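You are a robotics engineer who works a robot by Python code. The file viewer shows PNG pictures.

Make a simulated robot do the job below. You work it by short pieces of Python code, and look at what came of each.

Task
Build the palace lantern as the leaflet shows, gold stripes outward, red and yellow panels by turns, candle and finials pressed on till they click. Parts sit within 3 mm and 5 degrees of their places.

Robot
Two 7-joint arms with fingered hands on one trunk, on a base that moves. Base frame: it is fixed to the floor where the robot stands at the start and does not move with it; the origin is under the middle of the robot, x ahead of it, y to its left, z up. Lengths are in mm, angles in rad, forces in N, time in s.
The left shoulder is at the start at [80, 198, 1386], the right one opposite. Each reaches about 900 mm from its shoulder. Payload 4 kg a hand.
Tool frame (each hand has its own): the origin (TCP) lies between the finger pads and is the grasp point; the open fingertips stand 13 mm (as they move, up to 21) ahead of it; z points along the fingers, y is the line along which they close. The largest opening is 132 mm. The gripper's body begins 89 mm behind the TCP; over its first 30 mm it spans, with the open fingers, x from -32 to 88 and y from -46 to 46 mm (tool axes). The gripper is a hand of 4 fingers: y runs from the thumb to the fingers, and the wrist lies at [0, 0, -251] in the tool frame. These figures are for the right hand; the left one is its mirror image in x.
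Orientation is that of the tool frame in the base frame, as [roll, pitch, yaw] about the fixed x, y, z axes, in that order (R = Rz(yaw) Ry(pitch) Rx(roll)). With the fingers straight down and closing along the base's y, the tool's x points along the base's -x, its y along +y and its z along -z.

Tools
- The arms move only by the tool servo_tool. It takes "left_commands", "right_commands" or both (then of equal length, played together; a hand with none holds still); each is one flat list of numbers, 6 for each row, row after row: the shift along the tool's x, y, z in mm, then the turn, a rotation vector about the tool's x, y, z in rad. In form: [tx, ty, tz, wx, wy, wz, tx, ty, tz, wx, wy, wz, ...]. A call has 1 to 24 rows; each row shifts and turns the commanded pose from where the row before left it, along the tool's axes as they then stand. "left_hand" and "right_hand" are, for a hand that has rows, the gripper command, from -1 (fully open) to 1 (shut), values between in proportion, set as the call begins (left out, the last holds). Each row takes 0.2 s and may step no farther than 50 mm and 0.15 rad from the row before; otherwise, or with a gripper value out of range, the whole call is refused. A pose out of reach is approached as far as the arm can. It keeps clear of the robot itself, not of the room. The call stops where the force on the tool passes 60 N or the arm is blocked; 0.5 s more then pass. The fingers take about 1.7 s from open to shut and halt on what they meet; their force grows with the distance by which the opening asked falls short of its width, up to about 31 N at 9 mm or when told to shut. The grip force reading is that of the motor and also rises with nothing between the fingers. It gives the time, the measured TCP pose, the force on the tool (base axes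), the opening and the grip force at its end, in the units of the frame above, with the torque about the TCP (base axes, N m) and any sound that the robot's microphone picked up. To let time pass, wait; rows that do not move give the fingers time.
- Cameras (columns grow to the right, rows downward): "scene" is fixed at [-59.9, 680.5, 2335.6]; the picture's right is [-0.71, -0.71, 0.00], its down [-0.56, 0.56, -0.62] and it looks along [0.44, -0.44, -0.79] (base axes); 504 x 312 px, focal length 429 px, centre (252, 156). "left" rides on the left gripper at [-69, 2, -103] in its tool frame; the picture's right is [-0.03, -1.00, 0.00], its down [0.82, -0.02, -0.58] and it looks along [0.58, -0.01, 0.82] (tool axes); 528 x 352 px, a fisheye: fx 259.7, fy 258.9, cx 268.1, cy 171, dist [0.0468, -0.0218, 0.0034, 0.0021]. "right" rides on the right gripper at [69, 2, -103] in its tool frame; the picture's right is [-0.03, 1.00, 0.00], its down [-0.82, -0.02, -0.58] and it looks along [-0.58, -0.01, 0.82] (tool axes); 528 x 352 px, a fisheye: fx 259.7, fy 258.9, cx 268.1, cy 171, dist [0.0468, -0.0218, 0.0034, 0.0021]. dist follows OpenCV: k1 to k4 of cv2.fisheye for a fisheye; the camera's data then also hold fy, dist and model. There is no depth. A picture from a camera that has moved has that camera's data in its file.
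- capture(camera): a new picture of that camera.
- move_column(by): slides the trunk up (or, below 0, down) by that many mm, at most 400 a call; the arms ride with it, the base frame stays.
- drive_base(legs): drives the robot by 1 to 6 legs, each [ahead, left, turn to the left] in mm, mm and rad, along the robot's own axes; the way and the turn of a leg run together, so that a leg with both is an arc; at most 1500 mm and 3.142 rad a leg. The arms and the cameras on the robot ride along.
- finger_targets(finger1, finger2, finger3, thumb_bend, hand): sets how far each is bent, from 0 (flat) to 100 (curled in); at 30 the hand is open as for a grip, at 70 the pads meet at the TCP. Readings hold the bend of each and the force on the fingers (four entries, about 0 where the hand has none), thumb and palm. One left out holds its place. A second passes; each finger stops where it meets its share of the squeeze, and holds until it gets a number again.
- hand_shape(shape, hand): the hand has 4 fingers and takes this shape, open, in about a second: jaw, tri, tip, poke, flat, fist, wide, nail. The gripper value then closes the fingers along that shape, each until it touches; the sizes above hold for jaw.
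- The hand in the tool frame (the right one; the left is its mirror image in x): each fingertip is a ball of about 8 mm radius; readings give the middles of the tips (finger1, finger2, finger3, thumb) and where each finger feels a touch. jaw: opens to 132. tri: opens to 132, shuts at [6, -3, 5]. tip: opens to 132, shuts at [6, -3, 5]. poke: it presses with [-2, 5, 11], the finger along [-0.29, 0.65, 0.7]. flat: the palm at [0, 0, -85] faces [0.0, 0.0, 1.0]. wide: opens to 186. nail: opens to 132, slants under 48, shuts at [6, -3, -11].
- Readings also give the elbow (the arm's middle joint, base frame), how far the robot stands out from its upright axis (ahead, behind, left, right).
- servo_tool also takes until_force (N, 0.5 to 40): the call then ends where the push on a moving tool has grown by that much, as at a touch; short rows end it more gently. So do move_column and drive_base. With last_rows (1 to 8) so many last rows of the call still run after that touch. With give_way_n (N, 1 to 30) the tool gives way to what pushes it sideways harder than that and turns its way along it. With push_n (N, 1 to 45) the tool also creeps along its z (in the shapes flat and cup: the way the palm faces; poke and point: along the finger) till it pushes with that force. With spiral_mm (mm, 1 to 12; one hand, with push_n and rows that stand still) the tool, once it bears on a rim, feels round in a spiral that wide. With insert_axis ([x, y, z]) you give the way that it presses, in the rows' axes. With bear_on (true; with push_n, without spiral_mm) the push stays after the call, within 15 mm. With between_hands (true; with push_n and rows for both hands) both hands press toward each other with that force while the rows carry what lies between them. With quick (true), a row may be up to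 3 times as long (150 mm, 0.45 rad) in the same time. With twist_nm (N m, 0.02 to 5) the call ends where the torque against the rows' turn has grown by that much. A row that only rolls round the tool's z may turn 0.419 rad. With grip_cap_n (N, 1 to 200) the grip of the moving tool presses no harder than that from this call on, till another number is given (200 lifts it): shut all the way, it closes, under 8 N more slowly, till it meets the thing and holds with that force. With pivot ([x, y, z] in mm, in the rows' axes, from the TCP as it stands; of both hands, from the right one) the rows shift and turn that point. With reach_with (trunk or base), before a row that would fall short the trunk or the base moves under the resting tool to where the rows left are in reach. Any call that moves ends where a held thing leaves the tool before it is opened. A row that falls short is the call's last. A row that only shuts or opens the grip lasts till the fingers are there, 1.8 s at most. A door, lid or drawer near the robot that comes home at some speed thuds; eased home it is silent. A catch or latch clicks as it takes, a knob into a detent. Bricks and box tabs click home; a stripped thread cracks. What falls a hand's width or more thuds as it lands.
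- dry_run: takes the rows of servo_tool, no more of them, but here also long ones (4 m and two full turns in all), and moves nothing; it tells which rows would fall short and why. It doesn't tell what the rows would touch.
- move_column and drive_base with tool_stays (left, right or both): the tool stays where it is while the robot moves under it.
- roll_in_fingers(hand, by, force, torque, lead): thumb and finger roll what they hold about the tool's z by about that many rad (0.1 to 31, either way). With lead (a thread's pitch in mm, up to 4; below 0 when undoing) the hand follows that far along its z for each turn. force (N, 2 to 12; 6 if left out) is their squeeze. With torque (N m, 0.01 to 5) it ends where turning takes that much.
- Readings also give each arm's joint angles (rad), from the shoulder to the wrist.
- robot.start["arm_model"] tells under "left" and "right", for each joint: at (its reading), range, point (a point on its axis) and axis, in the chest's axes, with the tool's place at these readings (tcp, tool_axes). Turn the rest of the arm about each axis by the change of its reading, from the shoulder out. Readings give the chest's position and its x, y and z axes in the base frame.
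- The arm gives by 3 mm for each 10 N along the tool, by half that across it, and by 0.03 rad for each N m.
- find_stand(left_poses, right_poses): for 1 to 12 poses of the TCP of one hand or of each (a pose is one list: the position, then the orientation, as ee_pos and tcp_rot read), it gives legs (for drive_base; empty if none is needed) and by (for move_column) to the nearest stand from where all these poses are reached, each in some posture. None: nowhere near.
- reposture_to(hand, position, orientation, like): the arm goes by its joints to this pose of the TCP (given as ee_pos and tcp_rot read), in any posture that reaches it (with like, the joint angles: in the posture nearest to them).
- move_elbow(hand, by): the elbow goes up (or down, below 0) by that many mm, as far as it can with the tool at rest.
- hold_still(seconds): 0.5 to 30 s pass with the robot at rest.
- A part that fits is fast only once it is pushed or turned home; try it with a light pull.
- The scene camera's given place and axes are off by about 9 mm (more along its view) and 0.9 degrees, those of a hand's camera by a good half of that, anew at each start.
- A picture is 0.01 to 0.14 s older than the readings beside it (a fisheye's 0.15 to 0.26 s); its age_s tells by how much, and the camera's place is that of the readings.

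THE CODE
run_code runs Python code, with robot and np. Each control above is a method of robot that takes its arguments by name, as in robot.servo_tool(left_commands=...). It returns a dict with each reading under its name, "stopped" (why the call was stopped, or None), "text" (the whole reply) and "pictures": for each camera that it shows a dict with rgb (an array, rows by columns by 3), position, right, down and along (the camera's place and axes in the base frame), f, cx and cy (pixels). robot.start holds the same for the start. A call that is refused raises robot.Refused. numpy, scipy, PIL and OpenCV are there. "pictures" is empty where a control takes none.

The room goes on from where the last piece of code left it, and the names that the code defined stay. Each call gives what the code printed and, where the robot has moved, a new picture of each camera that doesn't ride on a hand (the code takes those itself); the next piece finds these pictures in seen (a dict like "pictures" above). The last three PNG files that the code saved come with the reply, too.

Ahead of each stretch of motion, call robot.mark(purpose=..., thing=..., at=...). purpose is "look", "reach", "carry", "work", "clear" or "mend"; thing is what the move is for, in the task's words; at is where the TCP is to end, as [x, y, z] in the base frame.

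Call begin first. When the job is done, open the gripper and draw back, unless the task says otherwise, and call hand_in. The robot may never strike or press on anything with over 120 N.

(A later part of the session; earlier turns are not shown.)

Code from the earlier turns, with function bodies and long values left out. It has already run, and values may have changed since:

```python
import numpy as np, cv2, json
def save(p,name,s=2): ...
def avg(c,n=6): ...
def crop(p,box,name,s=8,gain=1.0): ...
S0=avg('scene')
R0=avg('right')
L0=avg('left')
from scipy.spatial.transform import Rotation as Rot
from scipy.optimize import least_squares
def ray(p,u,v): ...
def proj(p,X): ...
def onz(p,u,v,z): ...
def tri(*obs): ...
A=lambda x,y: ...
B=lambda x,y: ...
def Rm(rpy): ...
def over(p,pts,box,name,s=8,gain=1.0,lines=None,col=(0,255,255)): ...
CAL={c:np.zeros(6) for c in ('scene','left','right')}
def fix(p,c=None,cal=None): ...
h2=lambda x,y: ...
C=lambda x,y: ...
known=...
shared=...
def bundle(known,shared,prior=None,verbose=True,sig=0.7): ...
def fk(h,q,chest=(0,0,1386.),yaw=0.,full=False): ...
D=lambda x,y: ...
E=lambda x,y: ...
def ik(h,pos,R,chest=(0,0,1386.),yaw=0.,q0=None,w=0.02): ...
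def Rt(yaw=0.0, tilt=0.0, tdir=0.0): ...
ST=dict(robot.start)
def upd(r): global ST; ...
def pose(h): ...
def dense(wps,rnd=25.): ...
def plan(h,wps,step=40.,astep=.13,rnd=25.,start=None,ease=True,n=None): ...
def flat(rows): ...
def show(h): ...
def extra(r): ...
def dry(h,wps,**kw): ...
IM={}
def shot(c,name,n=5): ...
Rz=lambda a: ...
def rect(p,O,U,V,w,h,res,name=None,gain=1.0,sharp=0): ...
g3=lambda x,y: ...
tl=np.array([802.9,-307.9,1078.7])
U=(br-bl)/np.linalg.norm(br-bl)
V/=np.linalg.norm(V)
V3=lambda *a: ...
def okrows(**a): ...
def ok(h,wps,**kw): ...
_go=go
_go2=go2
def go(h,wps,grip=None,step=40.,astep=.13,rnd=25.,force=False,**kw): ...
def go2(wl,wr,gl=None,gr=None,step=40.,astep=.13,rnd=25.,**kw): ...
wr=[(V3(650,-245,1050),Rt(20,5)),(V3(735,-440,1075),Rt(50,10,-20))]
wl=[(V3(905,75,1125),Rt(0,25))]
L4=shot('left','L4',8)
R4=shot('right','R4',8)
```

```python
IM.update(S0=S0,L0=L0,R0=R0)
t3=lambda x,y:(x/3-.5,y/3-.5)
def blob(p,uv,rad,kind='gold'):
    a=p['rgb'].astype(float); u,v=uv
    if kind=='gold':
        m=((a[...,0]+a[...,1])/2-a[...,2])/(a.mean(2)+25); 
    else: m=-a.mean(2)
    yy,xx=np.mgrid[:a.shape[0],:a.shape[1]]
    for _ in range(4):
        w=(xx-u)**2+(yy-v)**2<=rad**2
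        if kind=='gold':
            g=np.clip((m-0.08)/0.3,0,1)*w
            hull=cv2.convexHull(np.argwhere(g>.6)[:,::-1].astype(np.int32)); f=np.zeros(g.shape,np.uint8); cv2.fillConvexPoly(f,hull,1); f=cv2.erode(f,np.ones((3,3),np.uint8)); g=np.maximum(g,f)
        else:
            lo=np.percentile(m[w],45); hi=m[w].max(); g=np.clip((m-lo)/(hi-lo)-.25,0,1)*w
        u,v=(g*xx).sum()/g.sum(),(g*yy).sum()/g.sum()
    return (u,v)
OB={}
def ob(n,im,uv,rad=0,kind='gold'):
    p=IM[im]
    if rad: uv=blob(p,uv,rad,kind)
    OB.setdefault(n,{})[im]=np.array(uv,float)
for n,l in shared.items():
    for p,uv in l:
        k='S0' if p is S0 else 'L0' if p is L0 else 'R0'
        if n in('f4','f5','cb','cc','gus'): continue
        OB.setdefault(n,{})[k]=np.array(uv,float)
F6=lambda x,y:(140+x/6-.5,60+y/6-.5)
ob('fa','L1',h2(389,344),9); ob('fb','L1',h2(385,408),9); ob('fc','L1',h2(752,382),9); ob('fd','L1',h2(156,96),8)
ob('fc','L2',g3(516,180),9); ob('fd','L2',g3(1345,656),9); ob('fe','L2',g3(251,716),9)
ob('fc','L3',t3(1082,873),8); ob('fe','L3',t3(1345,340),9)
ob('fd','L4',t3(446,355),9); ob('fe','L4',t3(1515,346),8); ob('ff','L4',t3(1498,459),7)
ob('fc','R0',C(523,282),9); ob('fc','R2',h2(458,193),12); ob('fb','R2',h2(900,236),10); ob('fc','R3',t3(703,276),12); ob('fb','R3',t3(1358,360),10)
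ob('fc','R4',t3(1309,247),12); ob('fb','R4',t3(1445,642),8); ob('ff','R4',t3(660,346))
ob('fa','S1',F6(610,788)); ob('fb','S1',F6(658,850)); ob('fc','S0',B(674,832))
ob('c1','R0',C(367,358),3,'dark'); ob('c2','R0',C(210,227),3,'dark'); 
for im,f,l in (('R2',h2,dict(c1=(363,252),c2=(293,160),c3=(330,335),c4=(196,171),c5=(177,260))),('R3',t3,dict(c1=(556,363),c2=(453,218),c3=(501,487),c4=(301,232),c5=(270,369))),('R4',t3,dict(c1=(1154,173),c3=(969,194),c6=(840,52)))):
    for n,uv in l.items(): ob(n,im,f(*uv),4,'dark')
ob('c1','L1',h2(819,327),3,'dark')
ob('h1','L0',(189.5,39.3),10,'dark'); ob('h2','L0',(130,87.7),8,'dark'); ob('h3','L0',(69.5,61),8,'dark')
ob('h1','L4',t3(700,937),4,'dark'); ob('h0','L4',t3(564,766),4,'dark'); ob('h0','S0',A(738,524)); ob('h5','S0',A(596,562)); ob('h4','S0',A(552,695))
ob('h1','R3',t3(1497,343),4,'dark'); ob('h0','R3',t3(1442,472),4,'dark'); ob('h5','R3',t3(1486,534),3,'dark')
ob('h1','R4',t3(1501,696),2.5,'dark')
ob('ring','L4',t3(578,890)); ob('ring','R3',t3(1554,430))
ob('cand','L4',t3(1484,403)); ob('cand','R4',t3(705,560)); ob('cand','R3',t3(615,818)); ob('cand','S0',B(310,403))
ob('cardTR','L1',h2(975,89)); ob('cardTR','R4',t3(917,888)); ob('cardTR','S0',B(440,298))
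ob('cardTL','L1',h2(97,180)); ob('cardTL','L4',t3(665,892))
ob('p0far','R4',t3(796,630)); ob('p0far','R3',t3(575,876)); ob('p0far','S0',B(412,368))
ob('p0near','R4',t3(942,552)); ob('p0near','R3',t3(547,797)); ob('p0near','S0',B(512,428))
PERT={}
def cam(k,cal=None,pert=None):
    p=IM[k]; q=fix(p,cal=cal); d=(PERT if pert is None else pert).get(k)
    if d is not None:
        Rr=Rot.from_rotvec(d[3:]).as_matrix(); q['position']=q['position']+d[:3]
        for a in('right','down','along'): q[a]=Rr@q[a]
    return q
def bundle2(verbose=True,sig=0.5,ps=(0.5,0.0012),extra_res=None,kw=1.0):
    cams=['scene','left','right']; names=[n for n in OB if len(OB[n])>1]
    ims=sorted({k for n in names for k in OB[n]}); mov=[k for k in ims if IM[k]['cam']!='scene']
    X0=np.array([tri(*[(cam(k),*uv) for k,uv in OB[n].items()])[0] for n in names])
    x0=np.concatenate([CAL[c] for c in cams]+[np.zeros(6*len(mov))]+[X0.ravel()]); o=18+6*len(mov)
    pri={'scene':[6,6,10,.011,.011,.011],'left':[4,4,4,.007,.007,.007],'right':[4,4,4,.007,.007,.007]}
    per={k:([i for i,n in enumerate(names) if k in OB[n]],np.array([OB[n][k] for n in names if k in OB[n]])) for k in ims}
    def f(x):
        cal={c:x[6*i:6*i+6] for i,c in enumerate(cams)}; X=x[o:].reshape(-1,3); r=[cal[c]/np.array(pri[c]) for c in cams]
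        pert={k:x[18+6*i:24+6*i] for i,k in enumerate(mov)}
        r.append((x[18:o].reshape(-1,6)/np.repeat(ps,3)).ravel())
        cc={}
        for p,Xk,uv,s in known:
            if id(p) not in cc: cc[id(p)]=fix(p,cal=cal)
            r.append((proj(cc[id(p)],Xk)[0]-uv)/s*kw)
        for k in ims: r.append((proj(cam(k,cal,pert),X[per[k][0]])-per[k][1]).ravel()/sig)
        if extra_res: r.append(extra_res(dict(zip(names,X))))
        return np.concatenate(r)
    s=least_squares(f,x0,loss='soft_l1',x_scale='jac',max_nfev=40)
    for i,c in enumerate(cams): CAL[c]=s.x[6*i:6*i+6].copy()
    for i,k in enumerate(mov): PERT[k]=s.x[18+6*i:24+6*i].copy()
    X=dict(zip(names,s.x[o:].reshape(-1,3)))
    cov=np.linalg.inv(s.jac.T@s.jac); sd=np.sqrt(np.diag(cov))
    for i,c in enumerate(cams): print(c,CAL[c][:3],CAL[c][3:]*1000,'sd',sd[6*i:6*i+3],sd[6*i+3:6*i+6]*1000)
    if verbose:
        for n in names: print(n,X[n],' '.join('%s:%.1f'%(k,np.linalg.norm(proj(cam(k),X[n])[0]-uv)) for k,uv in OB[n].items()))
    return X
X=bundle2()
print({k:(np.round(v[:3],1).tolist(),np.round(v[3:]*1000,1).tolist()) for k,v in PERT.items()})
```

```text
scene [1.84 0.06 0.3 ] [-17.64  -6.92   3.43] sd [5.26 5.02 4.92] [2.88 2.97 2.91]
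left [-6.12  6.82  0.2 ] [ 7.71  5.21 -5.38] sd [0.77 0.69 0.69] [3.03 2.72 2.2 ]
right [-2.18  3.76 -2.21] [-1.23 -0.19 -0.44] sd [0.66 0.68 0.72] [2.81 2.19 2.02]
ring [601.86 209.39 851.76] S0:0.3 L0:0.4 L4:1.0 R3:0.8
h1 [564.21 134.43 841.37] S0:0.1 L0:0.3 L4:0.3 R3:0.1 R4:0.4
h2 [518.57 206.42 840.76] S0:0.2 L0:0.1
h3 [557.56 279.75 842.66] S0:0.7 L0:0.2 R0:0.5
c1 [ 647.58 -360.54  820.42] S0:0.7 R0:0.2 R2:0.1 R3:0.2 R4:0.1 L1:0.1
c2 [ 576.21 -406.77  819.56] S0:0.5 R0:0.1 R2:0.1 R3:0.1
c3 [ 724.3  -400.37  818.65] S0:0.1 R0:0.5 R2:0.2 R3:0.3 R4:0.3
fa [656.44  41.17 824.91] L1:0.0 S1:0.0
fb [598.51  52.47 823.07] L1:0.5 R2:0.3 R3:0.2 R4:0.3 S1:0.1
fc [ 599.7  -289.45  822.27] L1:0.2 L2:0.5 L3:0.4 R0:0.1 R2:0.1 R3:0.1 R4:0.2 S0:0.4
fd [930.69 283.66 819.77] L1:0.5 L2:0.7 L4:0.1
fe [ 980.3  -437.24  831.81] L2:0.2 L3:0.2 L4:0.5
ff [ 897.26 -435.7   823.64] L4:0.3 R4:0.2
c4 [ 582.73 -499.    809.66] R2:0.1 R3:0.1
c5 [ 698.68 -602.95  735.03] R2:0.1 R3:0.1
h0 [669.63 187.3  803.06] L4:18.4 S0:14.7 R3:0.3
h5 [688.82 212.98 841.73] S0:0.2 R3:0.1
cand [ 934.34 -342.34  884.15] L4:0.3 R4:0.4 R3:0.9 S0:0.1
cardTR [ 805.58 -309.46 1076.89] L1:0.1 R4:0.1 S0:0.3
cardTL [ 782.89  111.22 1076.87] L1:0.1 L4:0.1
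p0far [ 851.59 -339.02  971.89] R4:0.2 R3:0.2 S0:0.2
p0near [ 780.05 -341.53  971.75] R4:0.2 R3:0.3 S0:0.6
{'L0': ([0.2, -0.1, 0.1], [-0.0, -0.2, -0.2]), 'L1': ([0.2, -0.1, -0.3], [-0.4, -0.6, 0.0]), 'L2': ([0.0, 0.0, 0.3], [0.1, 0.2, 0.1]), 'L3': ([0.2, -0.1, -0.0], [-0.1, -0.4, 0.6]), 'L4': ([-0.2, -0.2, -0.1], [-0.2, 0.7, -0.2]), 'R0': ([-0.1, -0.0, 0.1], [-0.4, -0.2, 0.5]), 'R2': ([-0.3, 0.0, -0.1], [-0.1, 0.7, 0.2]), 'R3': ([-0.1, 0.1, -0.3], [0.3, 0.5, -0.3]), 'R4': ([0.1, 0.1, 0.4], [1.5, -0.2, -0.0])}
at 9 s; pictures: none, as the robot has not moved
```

```python
OB['h5']['L4']=OB['h0'].pop('L4')
gv=lambda mm:1-2*mm/132.
Rc=Rt(92,21.5,68); print(Rc)
cg=V3(934.3,-342.3,871)
CH=lambda dz=0:np.array(ST['chest position'])+V3(0,0,dz)
YAW=np.arctan2(ST['chest axes'][0][1],ST['chest axes'][0][0])
for dz in (-100,-130,-160):
    q,e=ik('right',cg,Rc,CH(dz),YAW,ST['right_joint angles']); print(dz,q,e,fk('right',q,CH(dz),YAW,True)[2][3:6].round(0).tolist())
wl=[(V3(800,235,1095),Rt(0,25))]; wr=[(V3(925,-375,1095),Rc)]
robot.mark(purpose='reach',thing='candle',at=[934,-342,871])
r=go2(wl,wr,gr=gv(62))
L5=shot('left','L5',8); R5=shot('right','R5',8)
crop(L5,(0,0,528,352),'b.png',3,1.5); crop(R5,(0,0,528,352),'c.png',3,1.3); print(ST['right_fingertips'])
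```

```text
[[ 0.06 -0.99  0.14]
 [-0.94 -0.01  0.34]
 [-0.33 -0.15 -0.93]]
-100 [ 0.34  1.1  -0.21  0.75  2.84  1.91 -0.89] 16.368949291741075 [[592.0, -332.0, 1129.0], [688.0, -358.0, 1100.0], [888.0, -411.0, 1114.0]]
-130 [ 0.35  1.15 -0.21  0.73  2.84  1.97 -0.93] 7.811380120181252 [[598.0, -337.0, 1114.0], [695.0, -364.0, 1088.0], [894.0, -420.0, 1109.0]]
-160 [ 0.36  1.21 -0.21  0.7   2.84  2.02 -0.95] 0.04689790738059474 [[605.0, -342.0, 1103.0], [702.0, -370.0, 1080.0], [900.0, -428.0, 1105.0]]
{"left joints allow a turn about the tool's z of": [0.349, -5.76], "right joints allow a turn about the tool's z of": [4.014, -1.92]}
left pos [ 799.5  234.6 1095.2] rot [3.142, 0.431, 3.14] F [-0.6, 0.0, -0.7] T [0.01, 0.02, 0.0] open 132.1 grip 0.3 q [0.141, 0.267, 0.569, 1.518, 2.258, 2.499, -2.724] chest z 1381.7 t 11.6
 err [-0.5 -0.4  0.2] [-0.02  0.31 -0.1 ]
right pos [ 926.9 -373.8 1096.7] rot [-2.985, 0.336, -1.511] F [0.3, -0.3, 0.0] T [0.02, 0.01, 0.03] open 61.0 grip 0.0 q [0.412, 1.065, 0.398, 0.276, 2.794, 2.105, -1.028] chest z 1381.7 t 11.6
 err [1.9 1.2 1.7] [-0.32  0.1  -0.1 ]
[[17.9, 38.4, 5.5], [-18.0, 37.7, 5.0], [-17.5, -38.1, 4.9], [18.4, -39.3, 5.7]]
at 12 s; pictures: scene, b.png, c.png
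```

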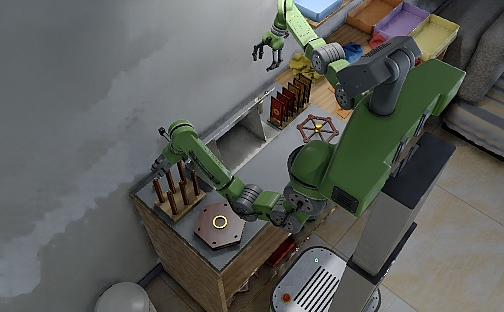

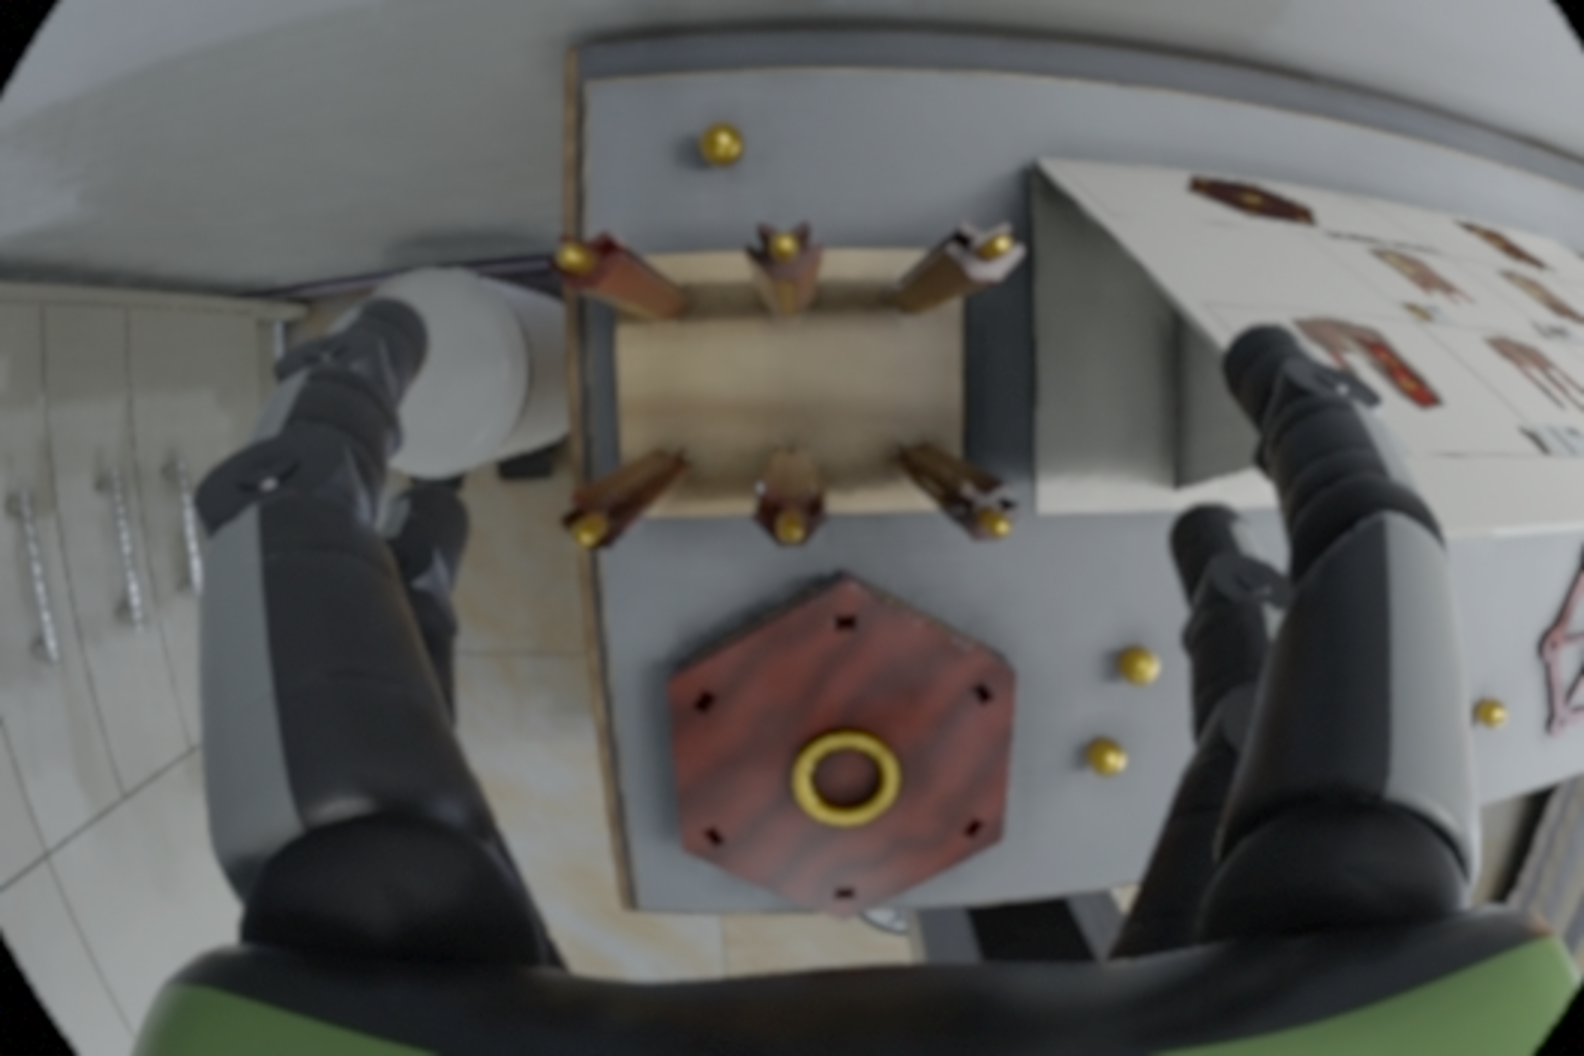

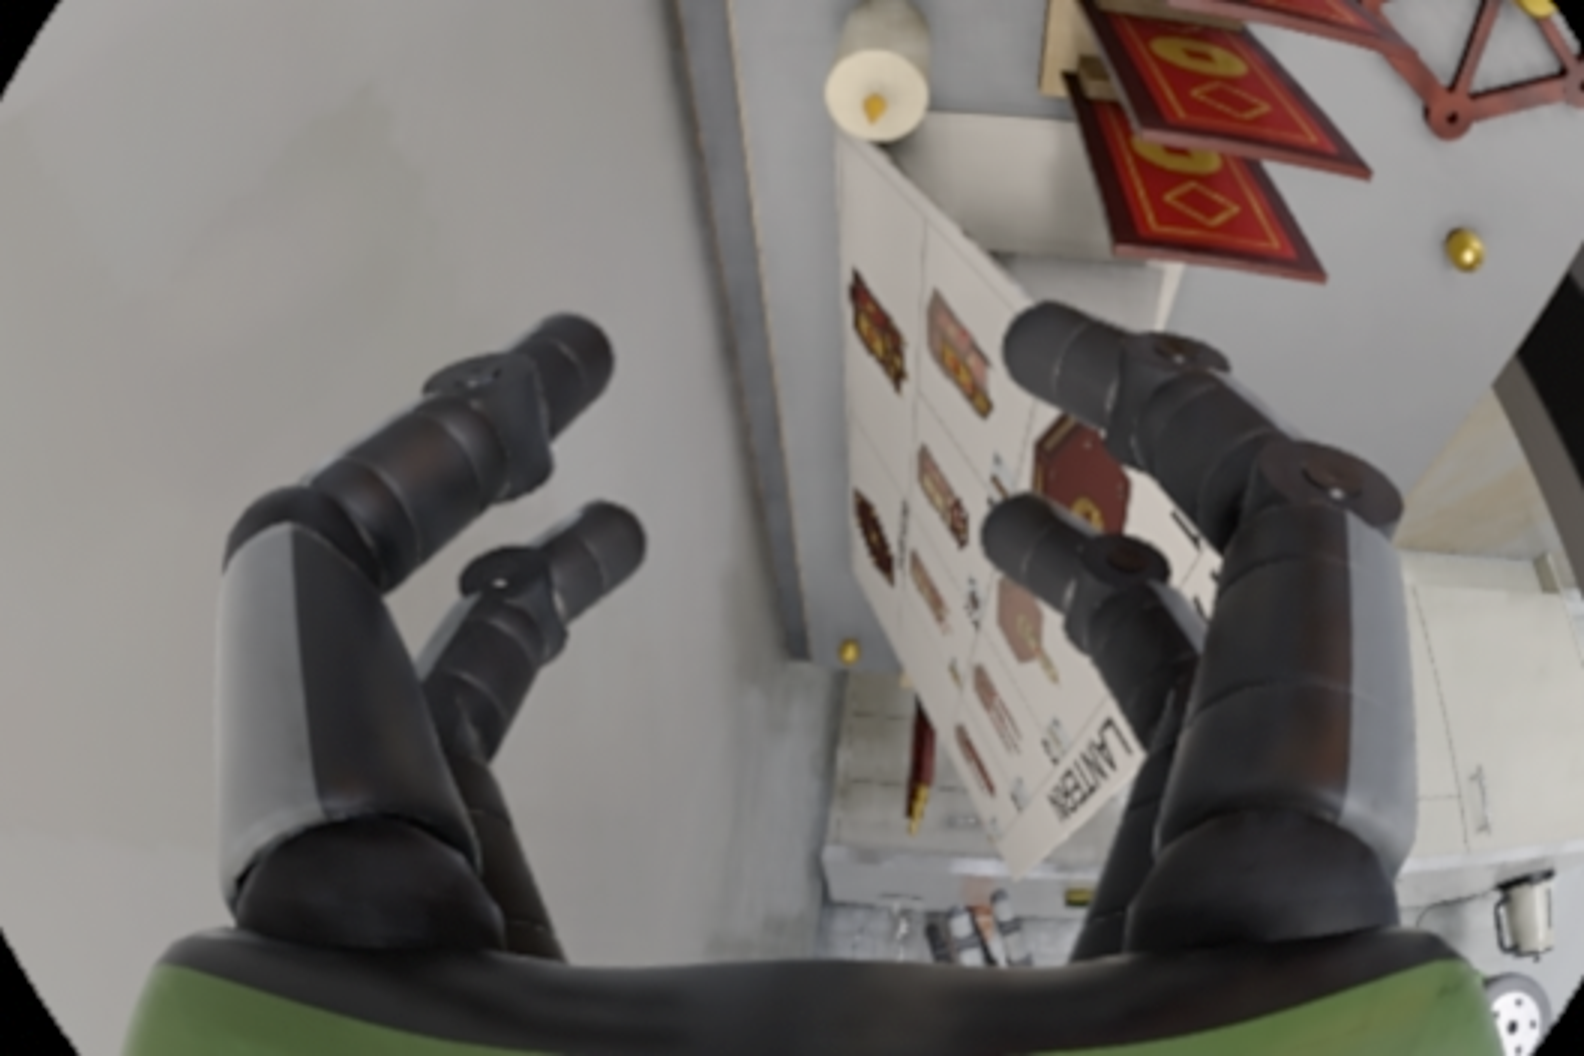

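```python
for n,uv in dict(h5=(846,622),h0=(983,692),h1=(973,828),h2=(845,893),h3=(714,836),h4=(705,701)).items(): ob(n,'L5',t3(*uv),6,'dark')
ob('ring','L5',t3(846,778)); ob('fa','L5',t3(1139,665),11); ob('fb','L5',t3(1106,757),11); ob('fc','L5',t3(1491,713),8); ob('fd','L5',t3(721,145),11)
ob('c3','L5',t3(1553,646),3,'dark'); 
ob('cand','R5',t3(876,95)); ob('fc','R5',t3(1465,249),11); ob('fd','R5',t3(849,651),6); ob('c1','R5',t3(1451,118),3.5,'dark')
ob('p0far','R5',t3(1114,254)); ob('p0near','R5',t3(1324,278)); ob('cardTL','R5',t3(1015,877))
X=bundle2()
def totool(k,uv,x):
    p=cam(k); h=p['cam']; t=np.array(p['st'][h+'_ee_pos']); R=Rm(p['st'][h+'_tcp_rot']); o,d=ray(p,*uv); o=R.T@(o-t); d=R.T@d
    return o+d*(x-o[0])/d[0]
for uv in [(1050,352),(1180,355),(1335,490),(1400,500),(1417,700),(1410,830),(1400,930),(568,358),(475,378),(225,560),(215,750),(235,900)]: print(uv,totool('R5',t3(*uv),18))
crop(L5,(175,60,350,195),'a.png',8,1.6)
```

```text
scene [ 1.38 -0.05 -0.34] [-17.76  -6.82   3.6 ] sd [5.17 4.92 4.19] [2.8  2.89 2.71]
left [-6.29  6.92  0.06] [ 8.86  5.78 -4.59] sd [0.69 0.64 0.66] [2.51 2.1  1.78]
right [-2.25  3.67 -2.07] [-2.08  0.27 -0.88] sd [0.61 0.64 0.67] [2.25 1.79 1.66]
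ring [602.72 210.63 849.72] S0:0.4 L0:0.6 L4:0.5 R3:1.1 L5:0.6
h1 [564.39 134.93 840.58] S0:0.2 L0:0.4 L4:0.1 R3:0.1 R4:0.4 L5:0.1
h2 [518.95 206.57 840.69] S0:0.2 L0:0.1 L5:0.1
h3 [557.84 281.68 840.79] S0:0.2 L0:0.2 R0:0.9 L5:0.3
c1 [ 647.99 -360.53  820.02] S0:0.7 R0:0.1 R2:0.1 R3:0.2 R4:0.2 L1:0.2 R5:0.2
c2 [ 576.5  -406.69  819.44] S0:0.5 R0:0.1 R2:0.1 R3:0.1
c3 [ 724.39 -400.19  818.42] S0:0.1 R0:0.4 R2:0.2 R3:0.4 R4:0.3 L5:33.2
fa [657.1   41.54 823.41] L1:0.2 S1:0.1 L5:0.1
fb [598.64  52.63 822.71] L1:0.3 R2:0.4 R3:0.3 R4:0.3 S1:0.1 L5:0.1
fc [ 600.   -289.46  822.09] L1:0.2 L2:0.5 L3:0.4 R0:0.1 R2:0.1 R3:0.1 R4:0.2 S0:0.4 L5:0.3 R5:0.0
fd [931.67 283.55 820.6 ] L1:0.3 L2:1.0 L4:0.0 L5:0.2 R5:0.1
fe [ 980.56 -438.42  831.03] L2:0.2 L3:0.2 L4:0.4
ff [ 897.22 -435.57  823.93] L4:0.1 R4:0.1
c4 [ 582.55 -497.46  811.47] R2:0.1 R3:0.1
c5 [ 697.89 -600.69  737.38] R2:0.1 R3:0.1
h0 [649.77 138.86 840.72] S0:0.1 R3:0.0 L5:0.0
h5 [688.92 213.4  841.01] S0:0.1 R3:0.1 L4:0.2 L5:0.2
h4 [642.45 286.15 840.79] S0:0.0 L5:0.0
cand [ 933.37 -342.02  884.64] L4:0.2 R4:0.9 R3:1.0 S0:0.1 R5:0.5
cardTR [ 805.65 -309.62 1076.89] L1:0.2 R4:0.2 S0:0.4
cardTL [ 783.33  111.84 1076.39] L1:0.1 L4:0.4 R5:2.1
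p0far [ 852.61 -338.19  971.52] R4:0.6 R3:0.4 S0:0.3 R5:0.7
p0near [ 780.36 -341.78  971.11] R4:0.6 R3:0.3 S0:0.6 R5:0.9
(1050, 352) [18.   36.64  6.31]
(1180, 355) [18.   59.91  6.47]
(1335, 490) [ 18.    65.37 -34.35]
(1400, 500) [ 18.    75.21 -36.86]
(1417, 700) [ 18.    54.42 -69.36]
(1410, 830) [ 18.    45.35 -82.41]
(1400, 930) [ 18.    39.98 -90.41]
(568, 358) [ 18.   -41.24   8.26]
(475, 378) [ 18.   -55.77   2.65]
(225, 560) [ 18.   -73.92 -44.57]
(215, 750) [ 18.   -56.27 -72.65]
(235, 900) [ 18.   -45.88 -86.66]
at 12 s; pictures: a.png
```

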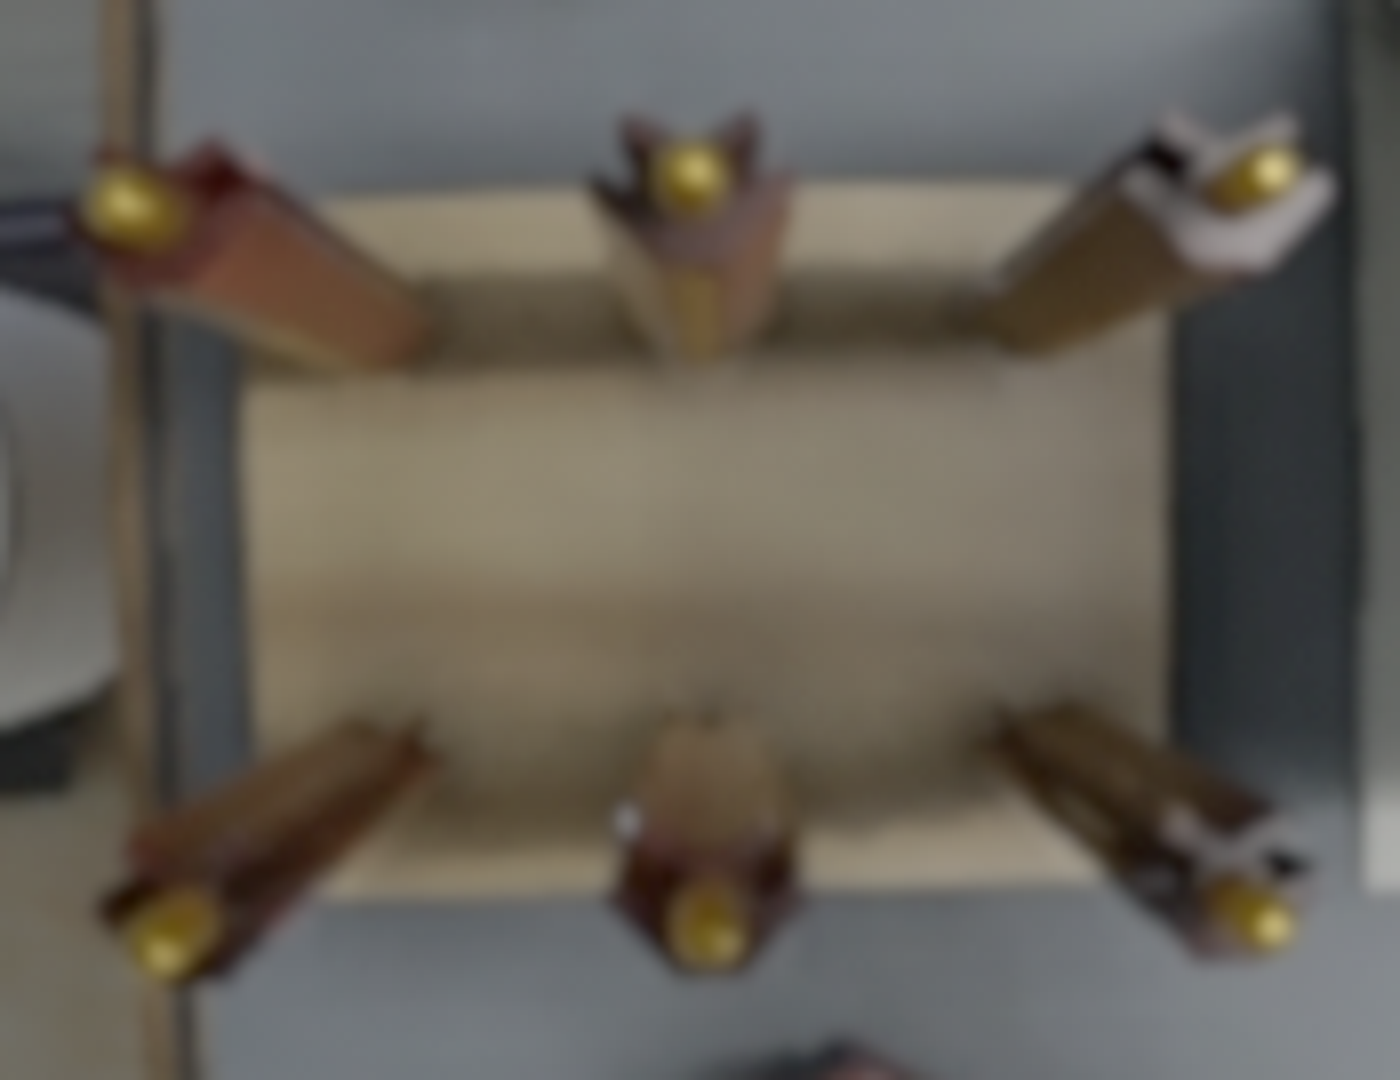

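```python
OB['c3'].pop('L5'); OB.pop('c5'); 
for uv,x in [((1180,355),26),((1335,490),27),((1400,500),27),((1125,557),-10),((475,378),26),((505,575),-10)]: print(uv,totool('R5',t3(*uv),x))
S5=shot('scene','S5')
def hand_caps(d):
    caps=[]
    for sx in(18,-18):
        for sy in(1,-1):
            ky=54 if d>25 else 54-(25-d)*.3
            pts=[(sx,sy*27,-92),(sx,sy*ky,-47),(sx,sy*(d+11.5),-13),(sx,sy*d,5)]
            for a,b,r_ in zip(pts[:-1],pts[1:],(11,10,8.5)): caps.append((V3(*a),V3(*b),r_))
    return caps
t,R=pose('right')
lines=[[t+R@a,t+R@b] for a,b,_ in hand_caps(38.3)]
i1=over(cam('S5'),None,(240,0,310,80),None,12,1.3,lines); i1.save('a.png')
over(cam('R5'),None,(0,0,528,352),'b.png',2,1.3,lines)
crop(R5,(250,0,470,120),'c.png',6,1.2)
```

```text
(1180, 355) [ 26.    49.87 -12.01]
(1335, 490) [ 27.    53.07 -47.61]
(1400, 500) [ 27.    61.09 -49.66]
(1125, 557) [-10.    48.95 -11.76]
(475, 378) [ 26.   -46.84 -15.2 ]
(505, 575) [-10.   -52.08 -13.22]
at 12 s; pictures: a.png, b.png, c.png
```

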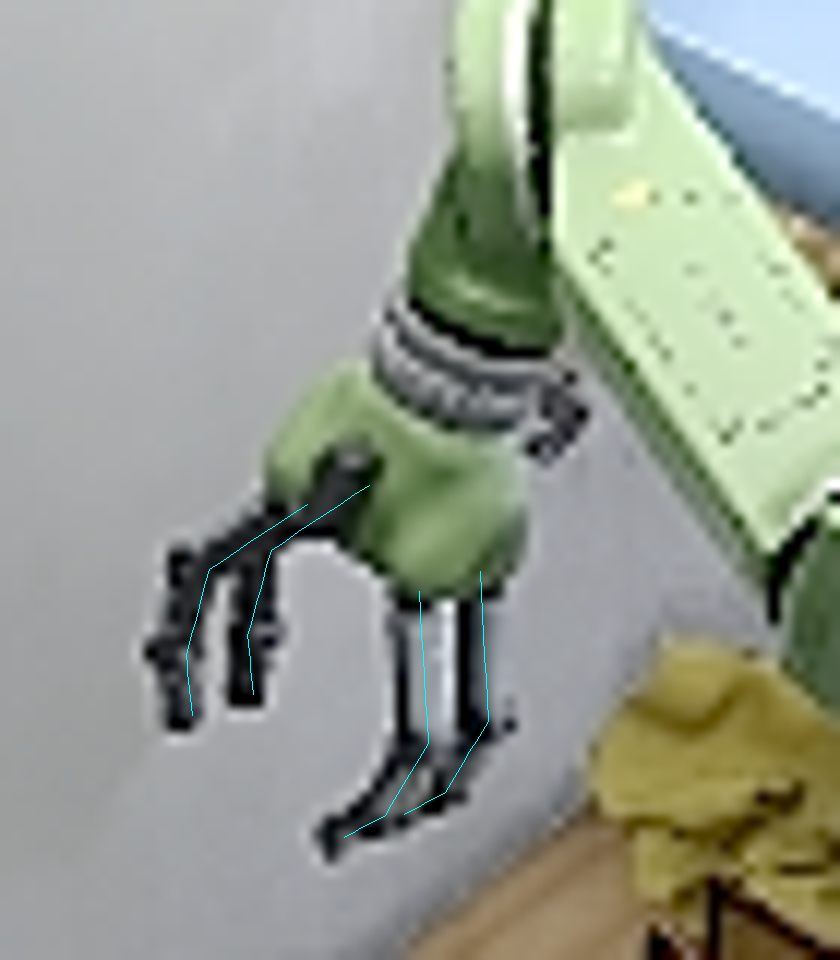

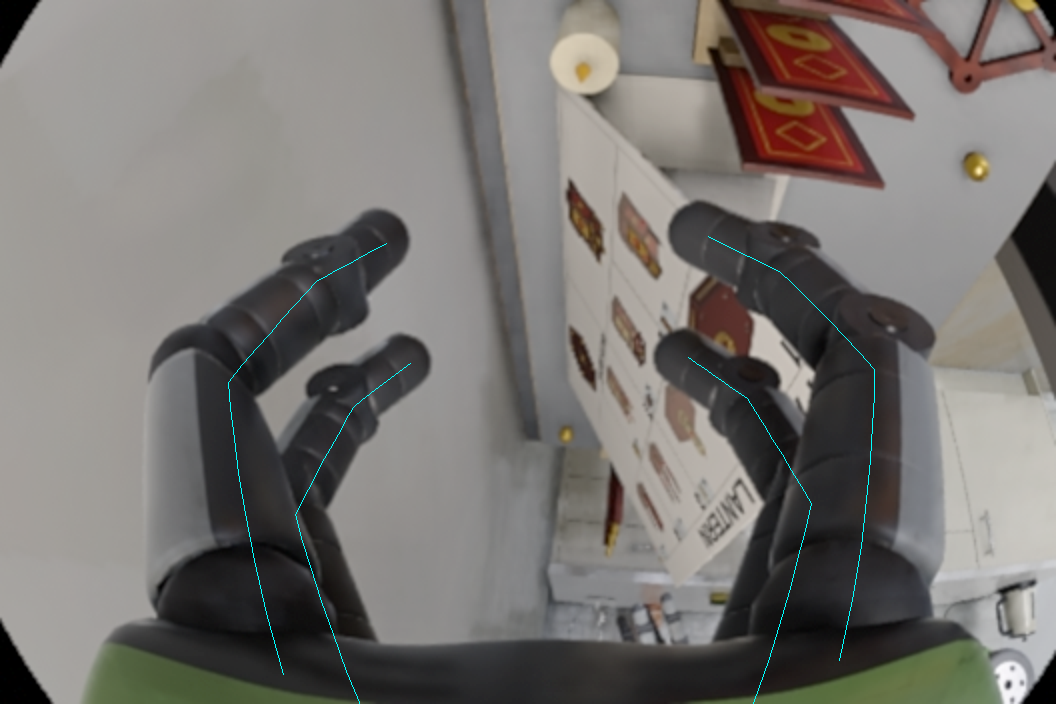

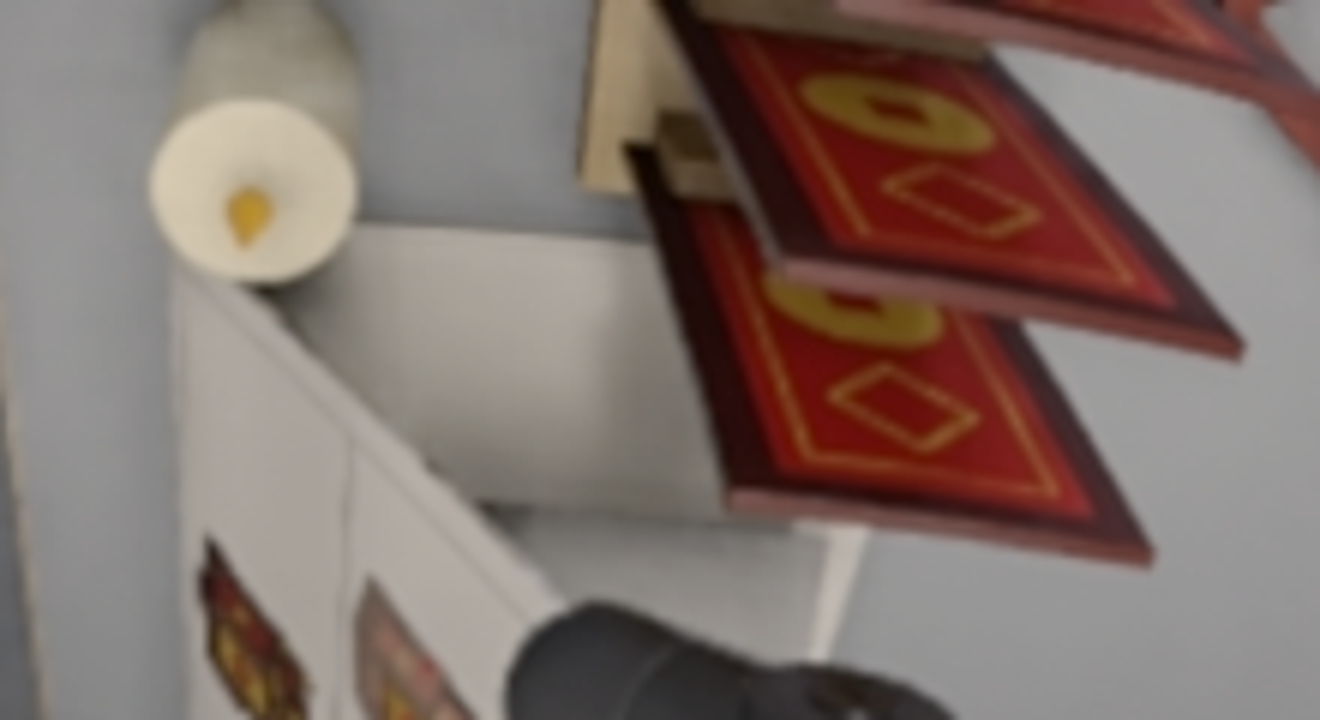

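```python
K=lambda x,y:(250+x/6-.5,y/6-.5)
c5=cam('R5'); e=[onz(c5,*K(*uv),884.5) for uv in [(150,190),(357,192),(253,99),(253,284)]]; print(e,np.linalg.norm(e[0]-e[1]),np.linalg.norm(e[2]-e[3]),np.mean(e,0))
print('panel tops',[onz(c5,*K(*uv),971.5) for uv in [(730,500),(1152,558),(780,272),(1243,352),(837,8)]])
def segd(a,b,x):
    s=np.clip((x-a)@(b-a)/((b-a)@(b-a)),0,1); return np.linalg.norm(a+s*(b-a)-x)
def Rt2(yaw,fx,fy):
    z=np.array([np.tan(np.radians(fx)),np.tan(np.radians(fy))]); return Rt(yaw,np.degrees(np.arctan(np.linalg.norm(z))),np.degrees(np.arctan2(z[1],z[0])))
for fx,fy in [(8,20),(8,16),(7,14),(8,12)]:
  for dz in (-130,-160,-190):
    R=Rt2(92,fx,fy); q,e=ik('right',cg,R,CH(dz),YAW,ST['right_joint angles']); pts=fk('right',q,CH(dz),YAW,True)[2]
    print(fx,fy,dz,q,round(e,1),'corner dist',round(segd(pts[4],pts[5],X['cardTR'])),round(np.linalg.norm(pts[5]-pts[1])))
```

```text
[array([ 952.49, -340.66,  884.5 ]), array([ 912.69, -343.34,  884.5 ]), array([ 933.26, -361.2 ,  884.5 ]), array([ 931.77, -321.  ,  884.5 ])] 39.897798442030656 40.22453039721859 [ 932.55 -341.55  884.5 ]
panel tops [array([ 852.79, -338.97,  971.5 ]), array([ 780.06, -342.88,  971.5 ]), array([ 855.03, -378.46,  971.5 ]), array([ 781.57, -382.6 ,  971.5 ]), array([ 856.23, -417.65,  971.5 ])]
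8 20 -130 [ 0.35  1.16 -0.21  0.72  2.84  1.97 -0.93] 6.7 corner dist 85 635
8 20 -160 [ 0.36  1.13 -0.03  0.58  2.84  2.02 -0.95] 0.0 corner dist 88 636
8 20 -190 [ 0.36  1.06  0.27  0.36  2.84  2.03 -0.95] 0.0 corner dist 88 631
8 16 -130 [ 0.34  1.05  0.1   0.46  2.84  1.88 -0.89] 0.0 corner dist 79 636
8 16 -160 [ 0.34  1.    0.31  0.32  2.82  1.92 -0.9 ] 0.0 corner dist 78 630
8 16 -190 [ 0.34  1.    0.38  0.32  2.78  2.01 -0.93] 0.0 corner dist 76 626
7 14 -130 [ 0.32  1.06  0.19  0.32  2.83  1.82 -0.86] 0.0 corner dist 76 637
7 14 -160 [ 0.32  1.02  0.3   0.32  2.78  1.92 -0.89] 0.0 corner dist 73 631
7 14 -190 [ 0.32  1.02  0.37  0.31  2.74  2.01 -0.92] 0.0 corner dist 70 627
8 12 -130 [ 0.31  0.97  0.3   0.33  2.8   1.83 -0.84] 0.0 corner dist 70 631
8 12 -160 [ 0.31  0.95  0.37  0.35  2.75  1.93 -0.88] 0.0 corner dist 66 625
8 12 -190 [ 0.31  0.95  0.43  0.35  2.7   2.02 -0.91] 0.0 corner dist 64 620
at 12 s; pictures: none, as the robot has not moved
```

```python
Rc=Rt2(92,7.5,15)
wr=[(V3(943,-356,1100),Rc)]
wl=[(V3(760,400,1125),Rt(40,18,10)),(V3(680,490,1125),Rt(90,8,30))]
robot.mark(purpose='reach',thing='candle',at=[933,-343,872])
r=go2(wl,wr,rnd=60)
L6=shot('left','L6',8); R6=shot('right','R6',4)
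t,R=pose('right'); print('nearest knuckle x',min((t+R@a)[0]-11 for a,b,_ in hand_caps(38)))
crop(L6,(0,0,528,352),'b.png',3,1.5)
```

```text
{"left joints allow a turn about the tool's z of": [1.396, -4.887], "right joints allow a turn about the tool's z of": [4.014, -2.094]}
left pos [ 677.   491.  1123.7] rot [-3.016, 0.065, -1.565] F [-0.9, 0.7, 0.3] T [0.01, 0.01, -0.04] open 132.1 grip 0.1 q [0.646, 0.394, 0.902, 0.911, 1.866, 2.885, -2.021] chest z 1387.3 t 15.6
 err [-3.   1.  -1.3] [-0.26 -0.26  0.07]
right pos [ 942.7 -355.5 1100. ] rot [-3.003, 0.251, -1.517] F [0.3, -0.4, 1.2] T [0.0, 0.0, -0.01] open 61.3 grip 0.1 q [0.347, 1.143, 0.23, 0.387, 2.712, 2.094, -0.972] chest z 1387.3 t 15.6
 err [-0.3  0.5  0. ] [-0.23  0.07  0.07]
nearest knuckle x 871.3960297995234
at 16 s; pictures: scene, b.png
```

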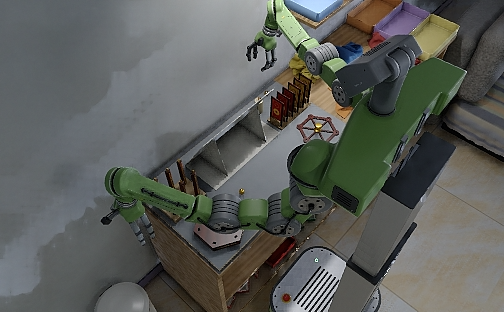

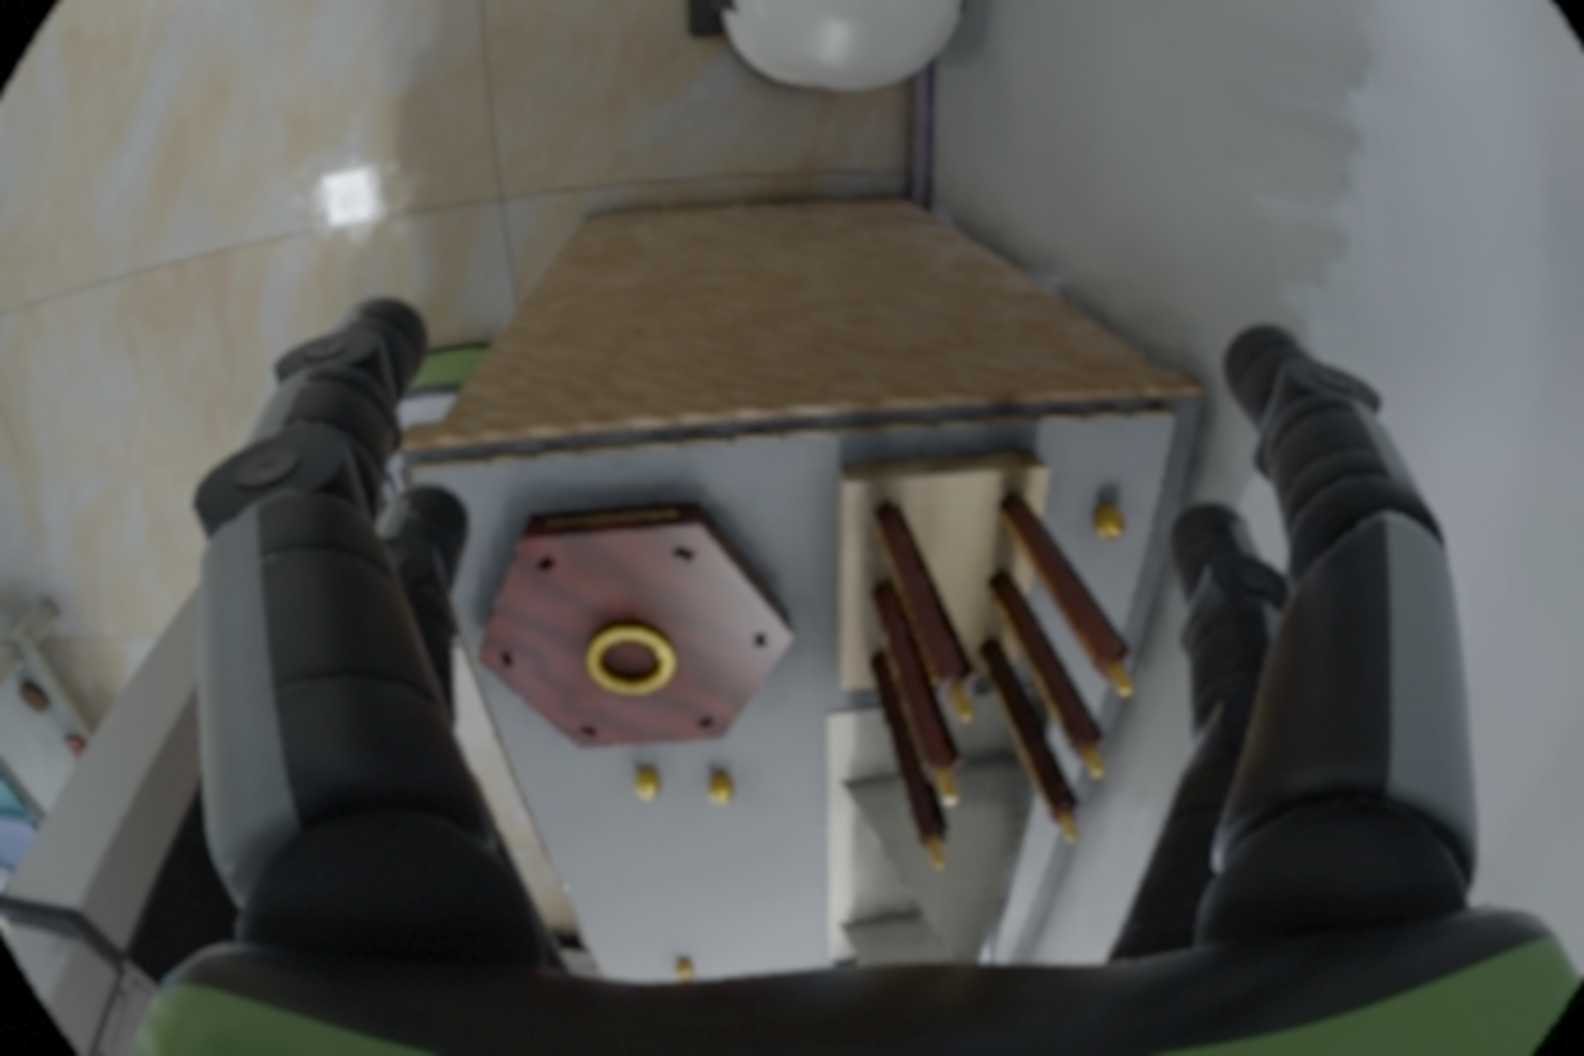

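```python
print(ST['left_elbow'],ST['right_elbow'])
robot.mark(purpose='reach',thing='candle',at=[933,-343,872])
r=upd(robot.move_column(by=-165)); extra(r); show('right'); show('left')
R7=shot('right','R7',6); L7=shot('left','L7',8)
ang=np.linspace(0,2*np.pi,25)
circ=lambda c,r_:np.array([[c[0]+r_*np.cos(a),c[1]+r_*np.sin(a),c[2]] for a in ang])
over(cam('R7'),[X['p0far']],(0,0,528,352),'a.png',3,1.2,[circ(V3(932.7,-341.8,884.5),20),circ(V3(932.7,-341.8,811),20)])
crop(L7,(0,0,528,352),'b.png',3,1.5)
```

```text
[440.3, 298.3, 1222.6] [611.3, -337.0, 1322.7]
right pos [ 942.  -354.9  936.2] rot [-3.002, 0.251, -1.517] F [-0.8, 0.3, 0.9] T [-0.01, 0.0, -0.02] open 61.3 grip 0.1 q [0.346, 1.141, 0.216, 0.407, 2.71, 2.1, -0.974] chest z 1225.1 t 18.2
left pos [677.7 491.4 958.5] rot [-3.015, 0.062, -1.567] F [0.3, 0.3, -1.4] T [-0.02, -0.01, -0.01] open 132.1 grip 0.1 q [0.646, 0.396, 0.887, 0.922, 1.873, 2.878, -2.014] chest z 1225.1 t 18.2
at 18 s; pictures: scene, a.png, b.png
```

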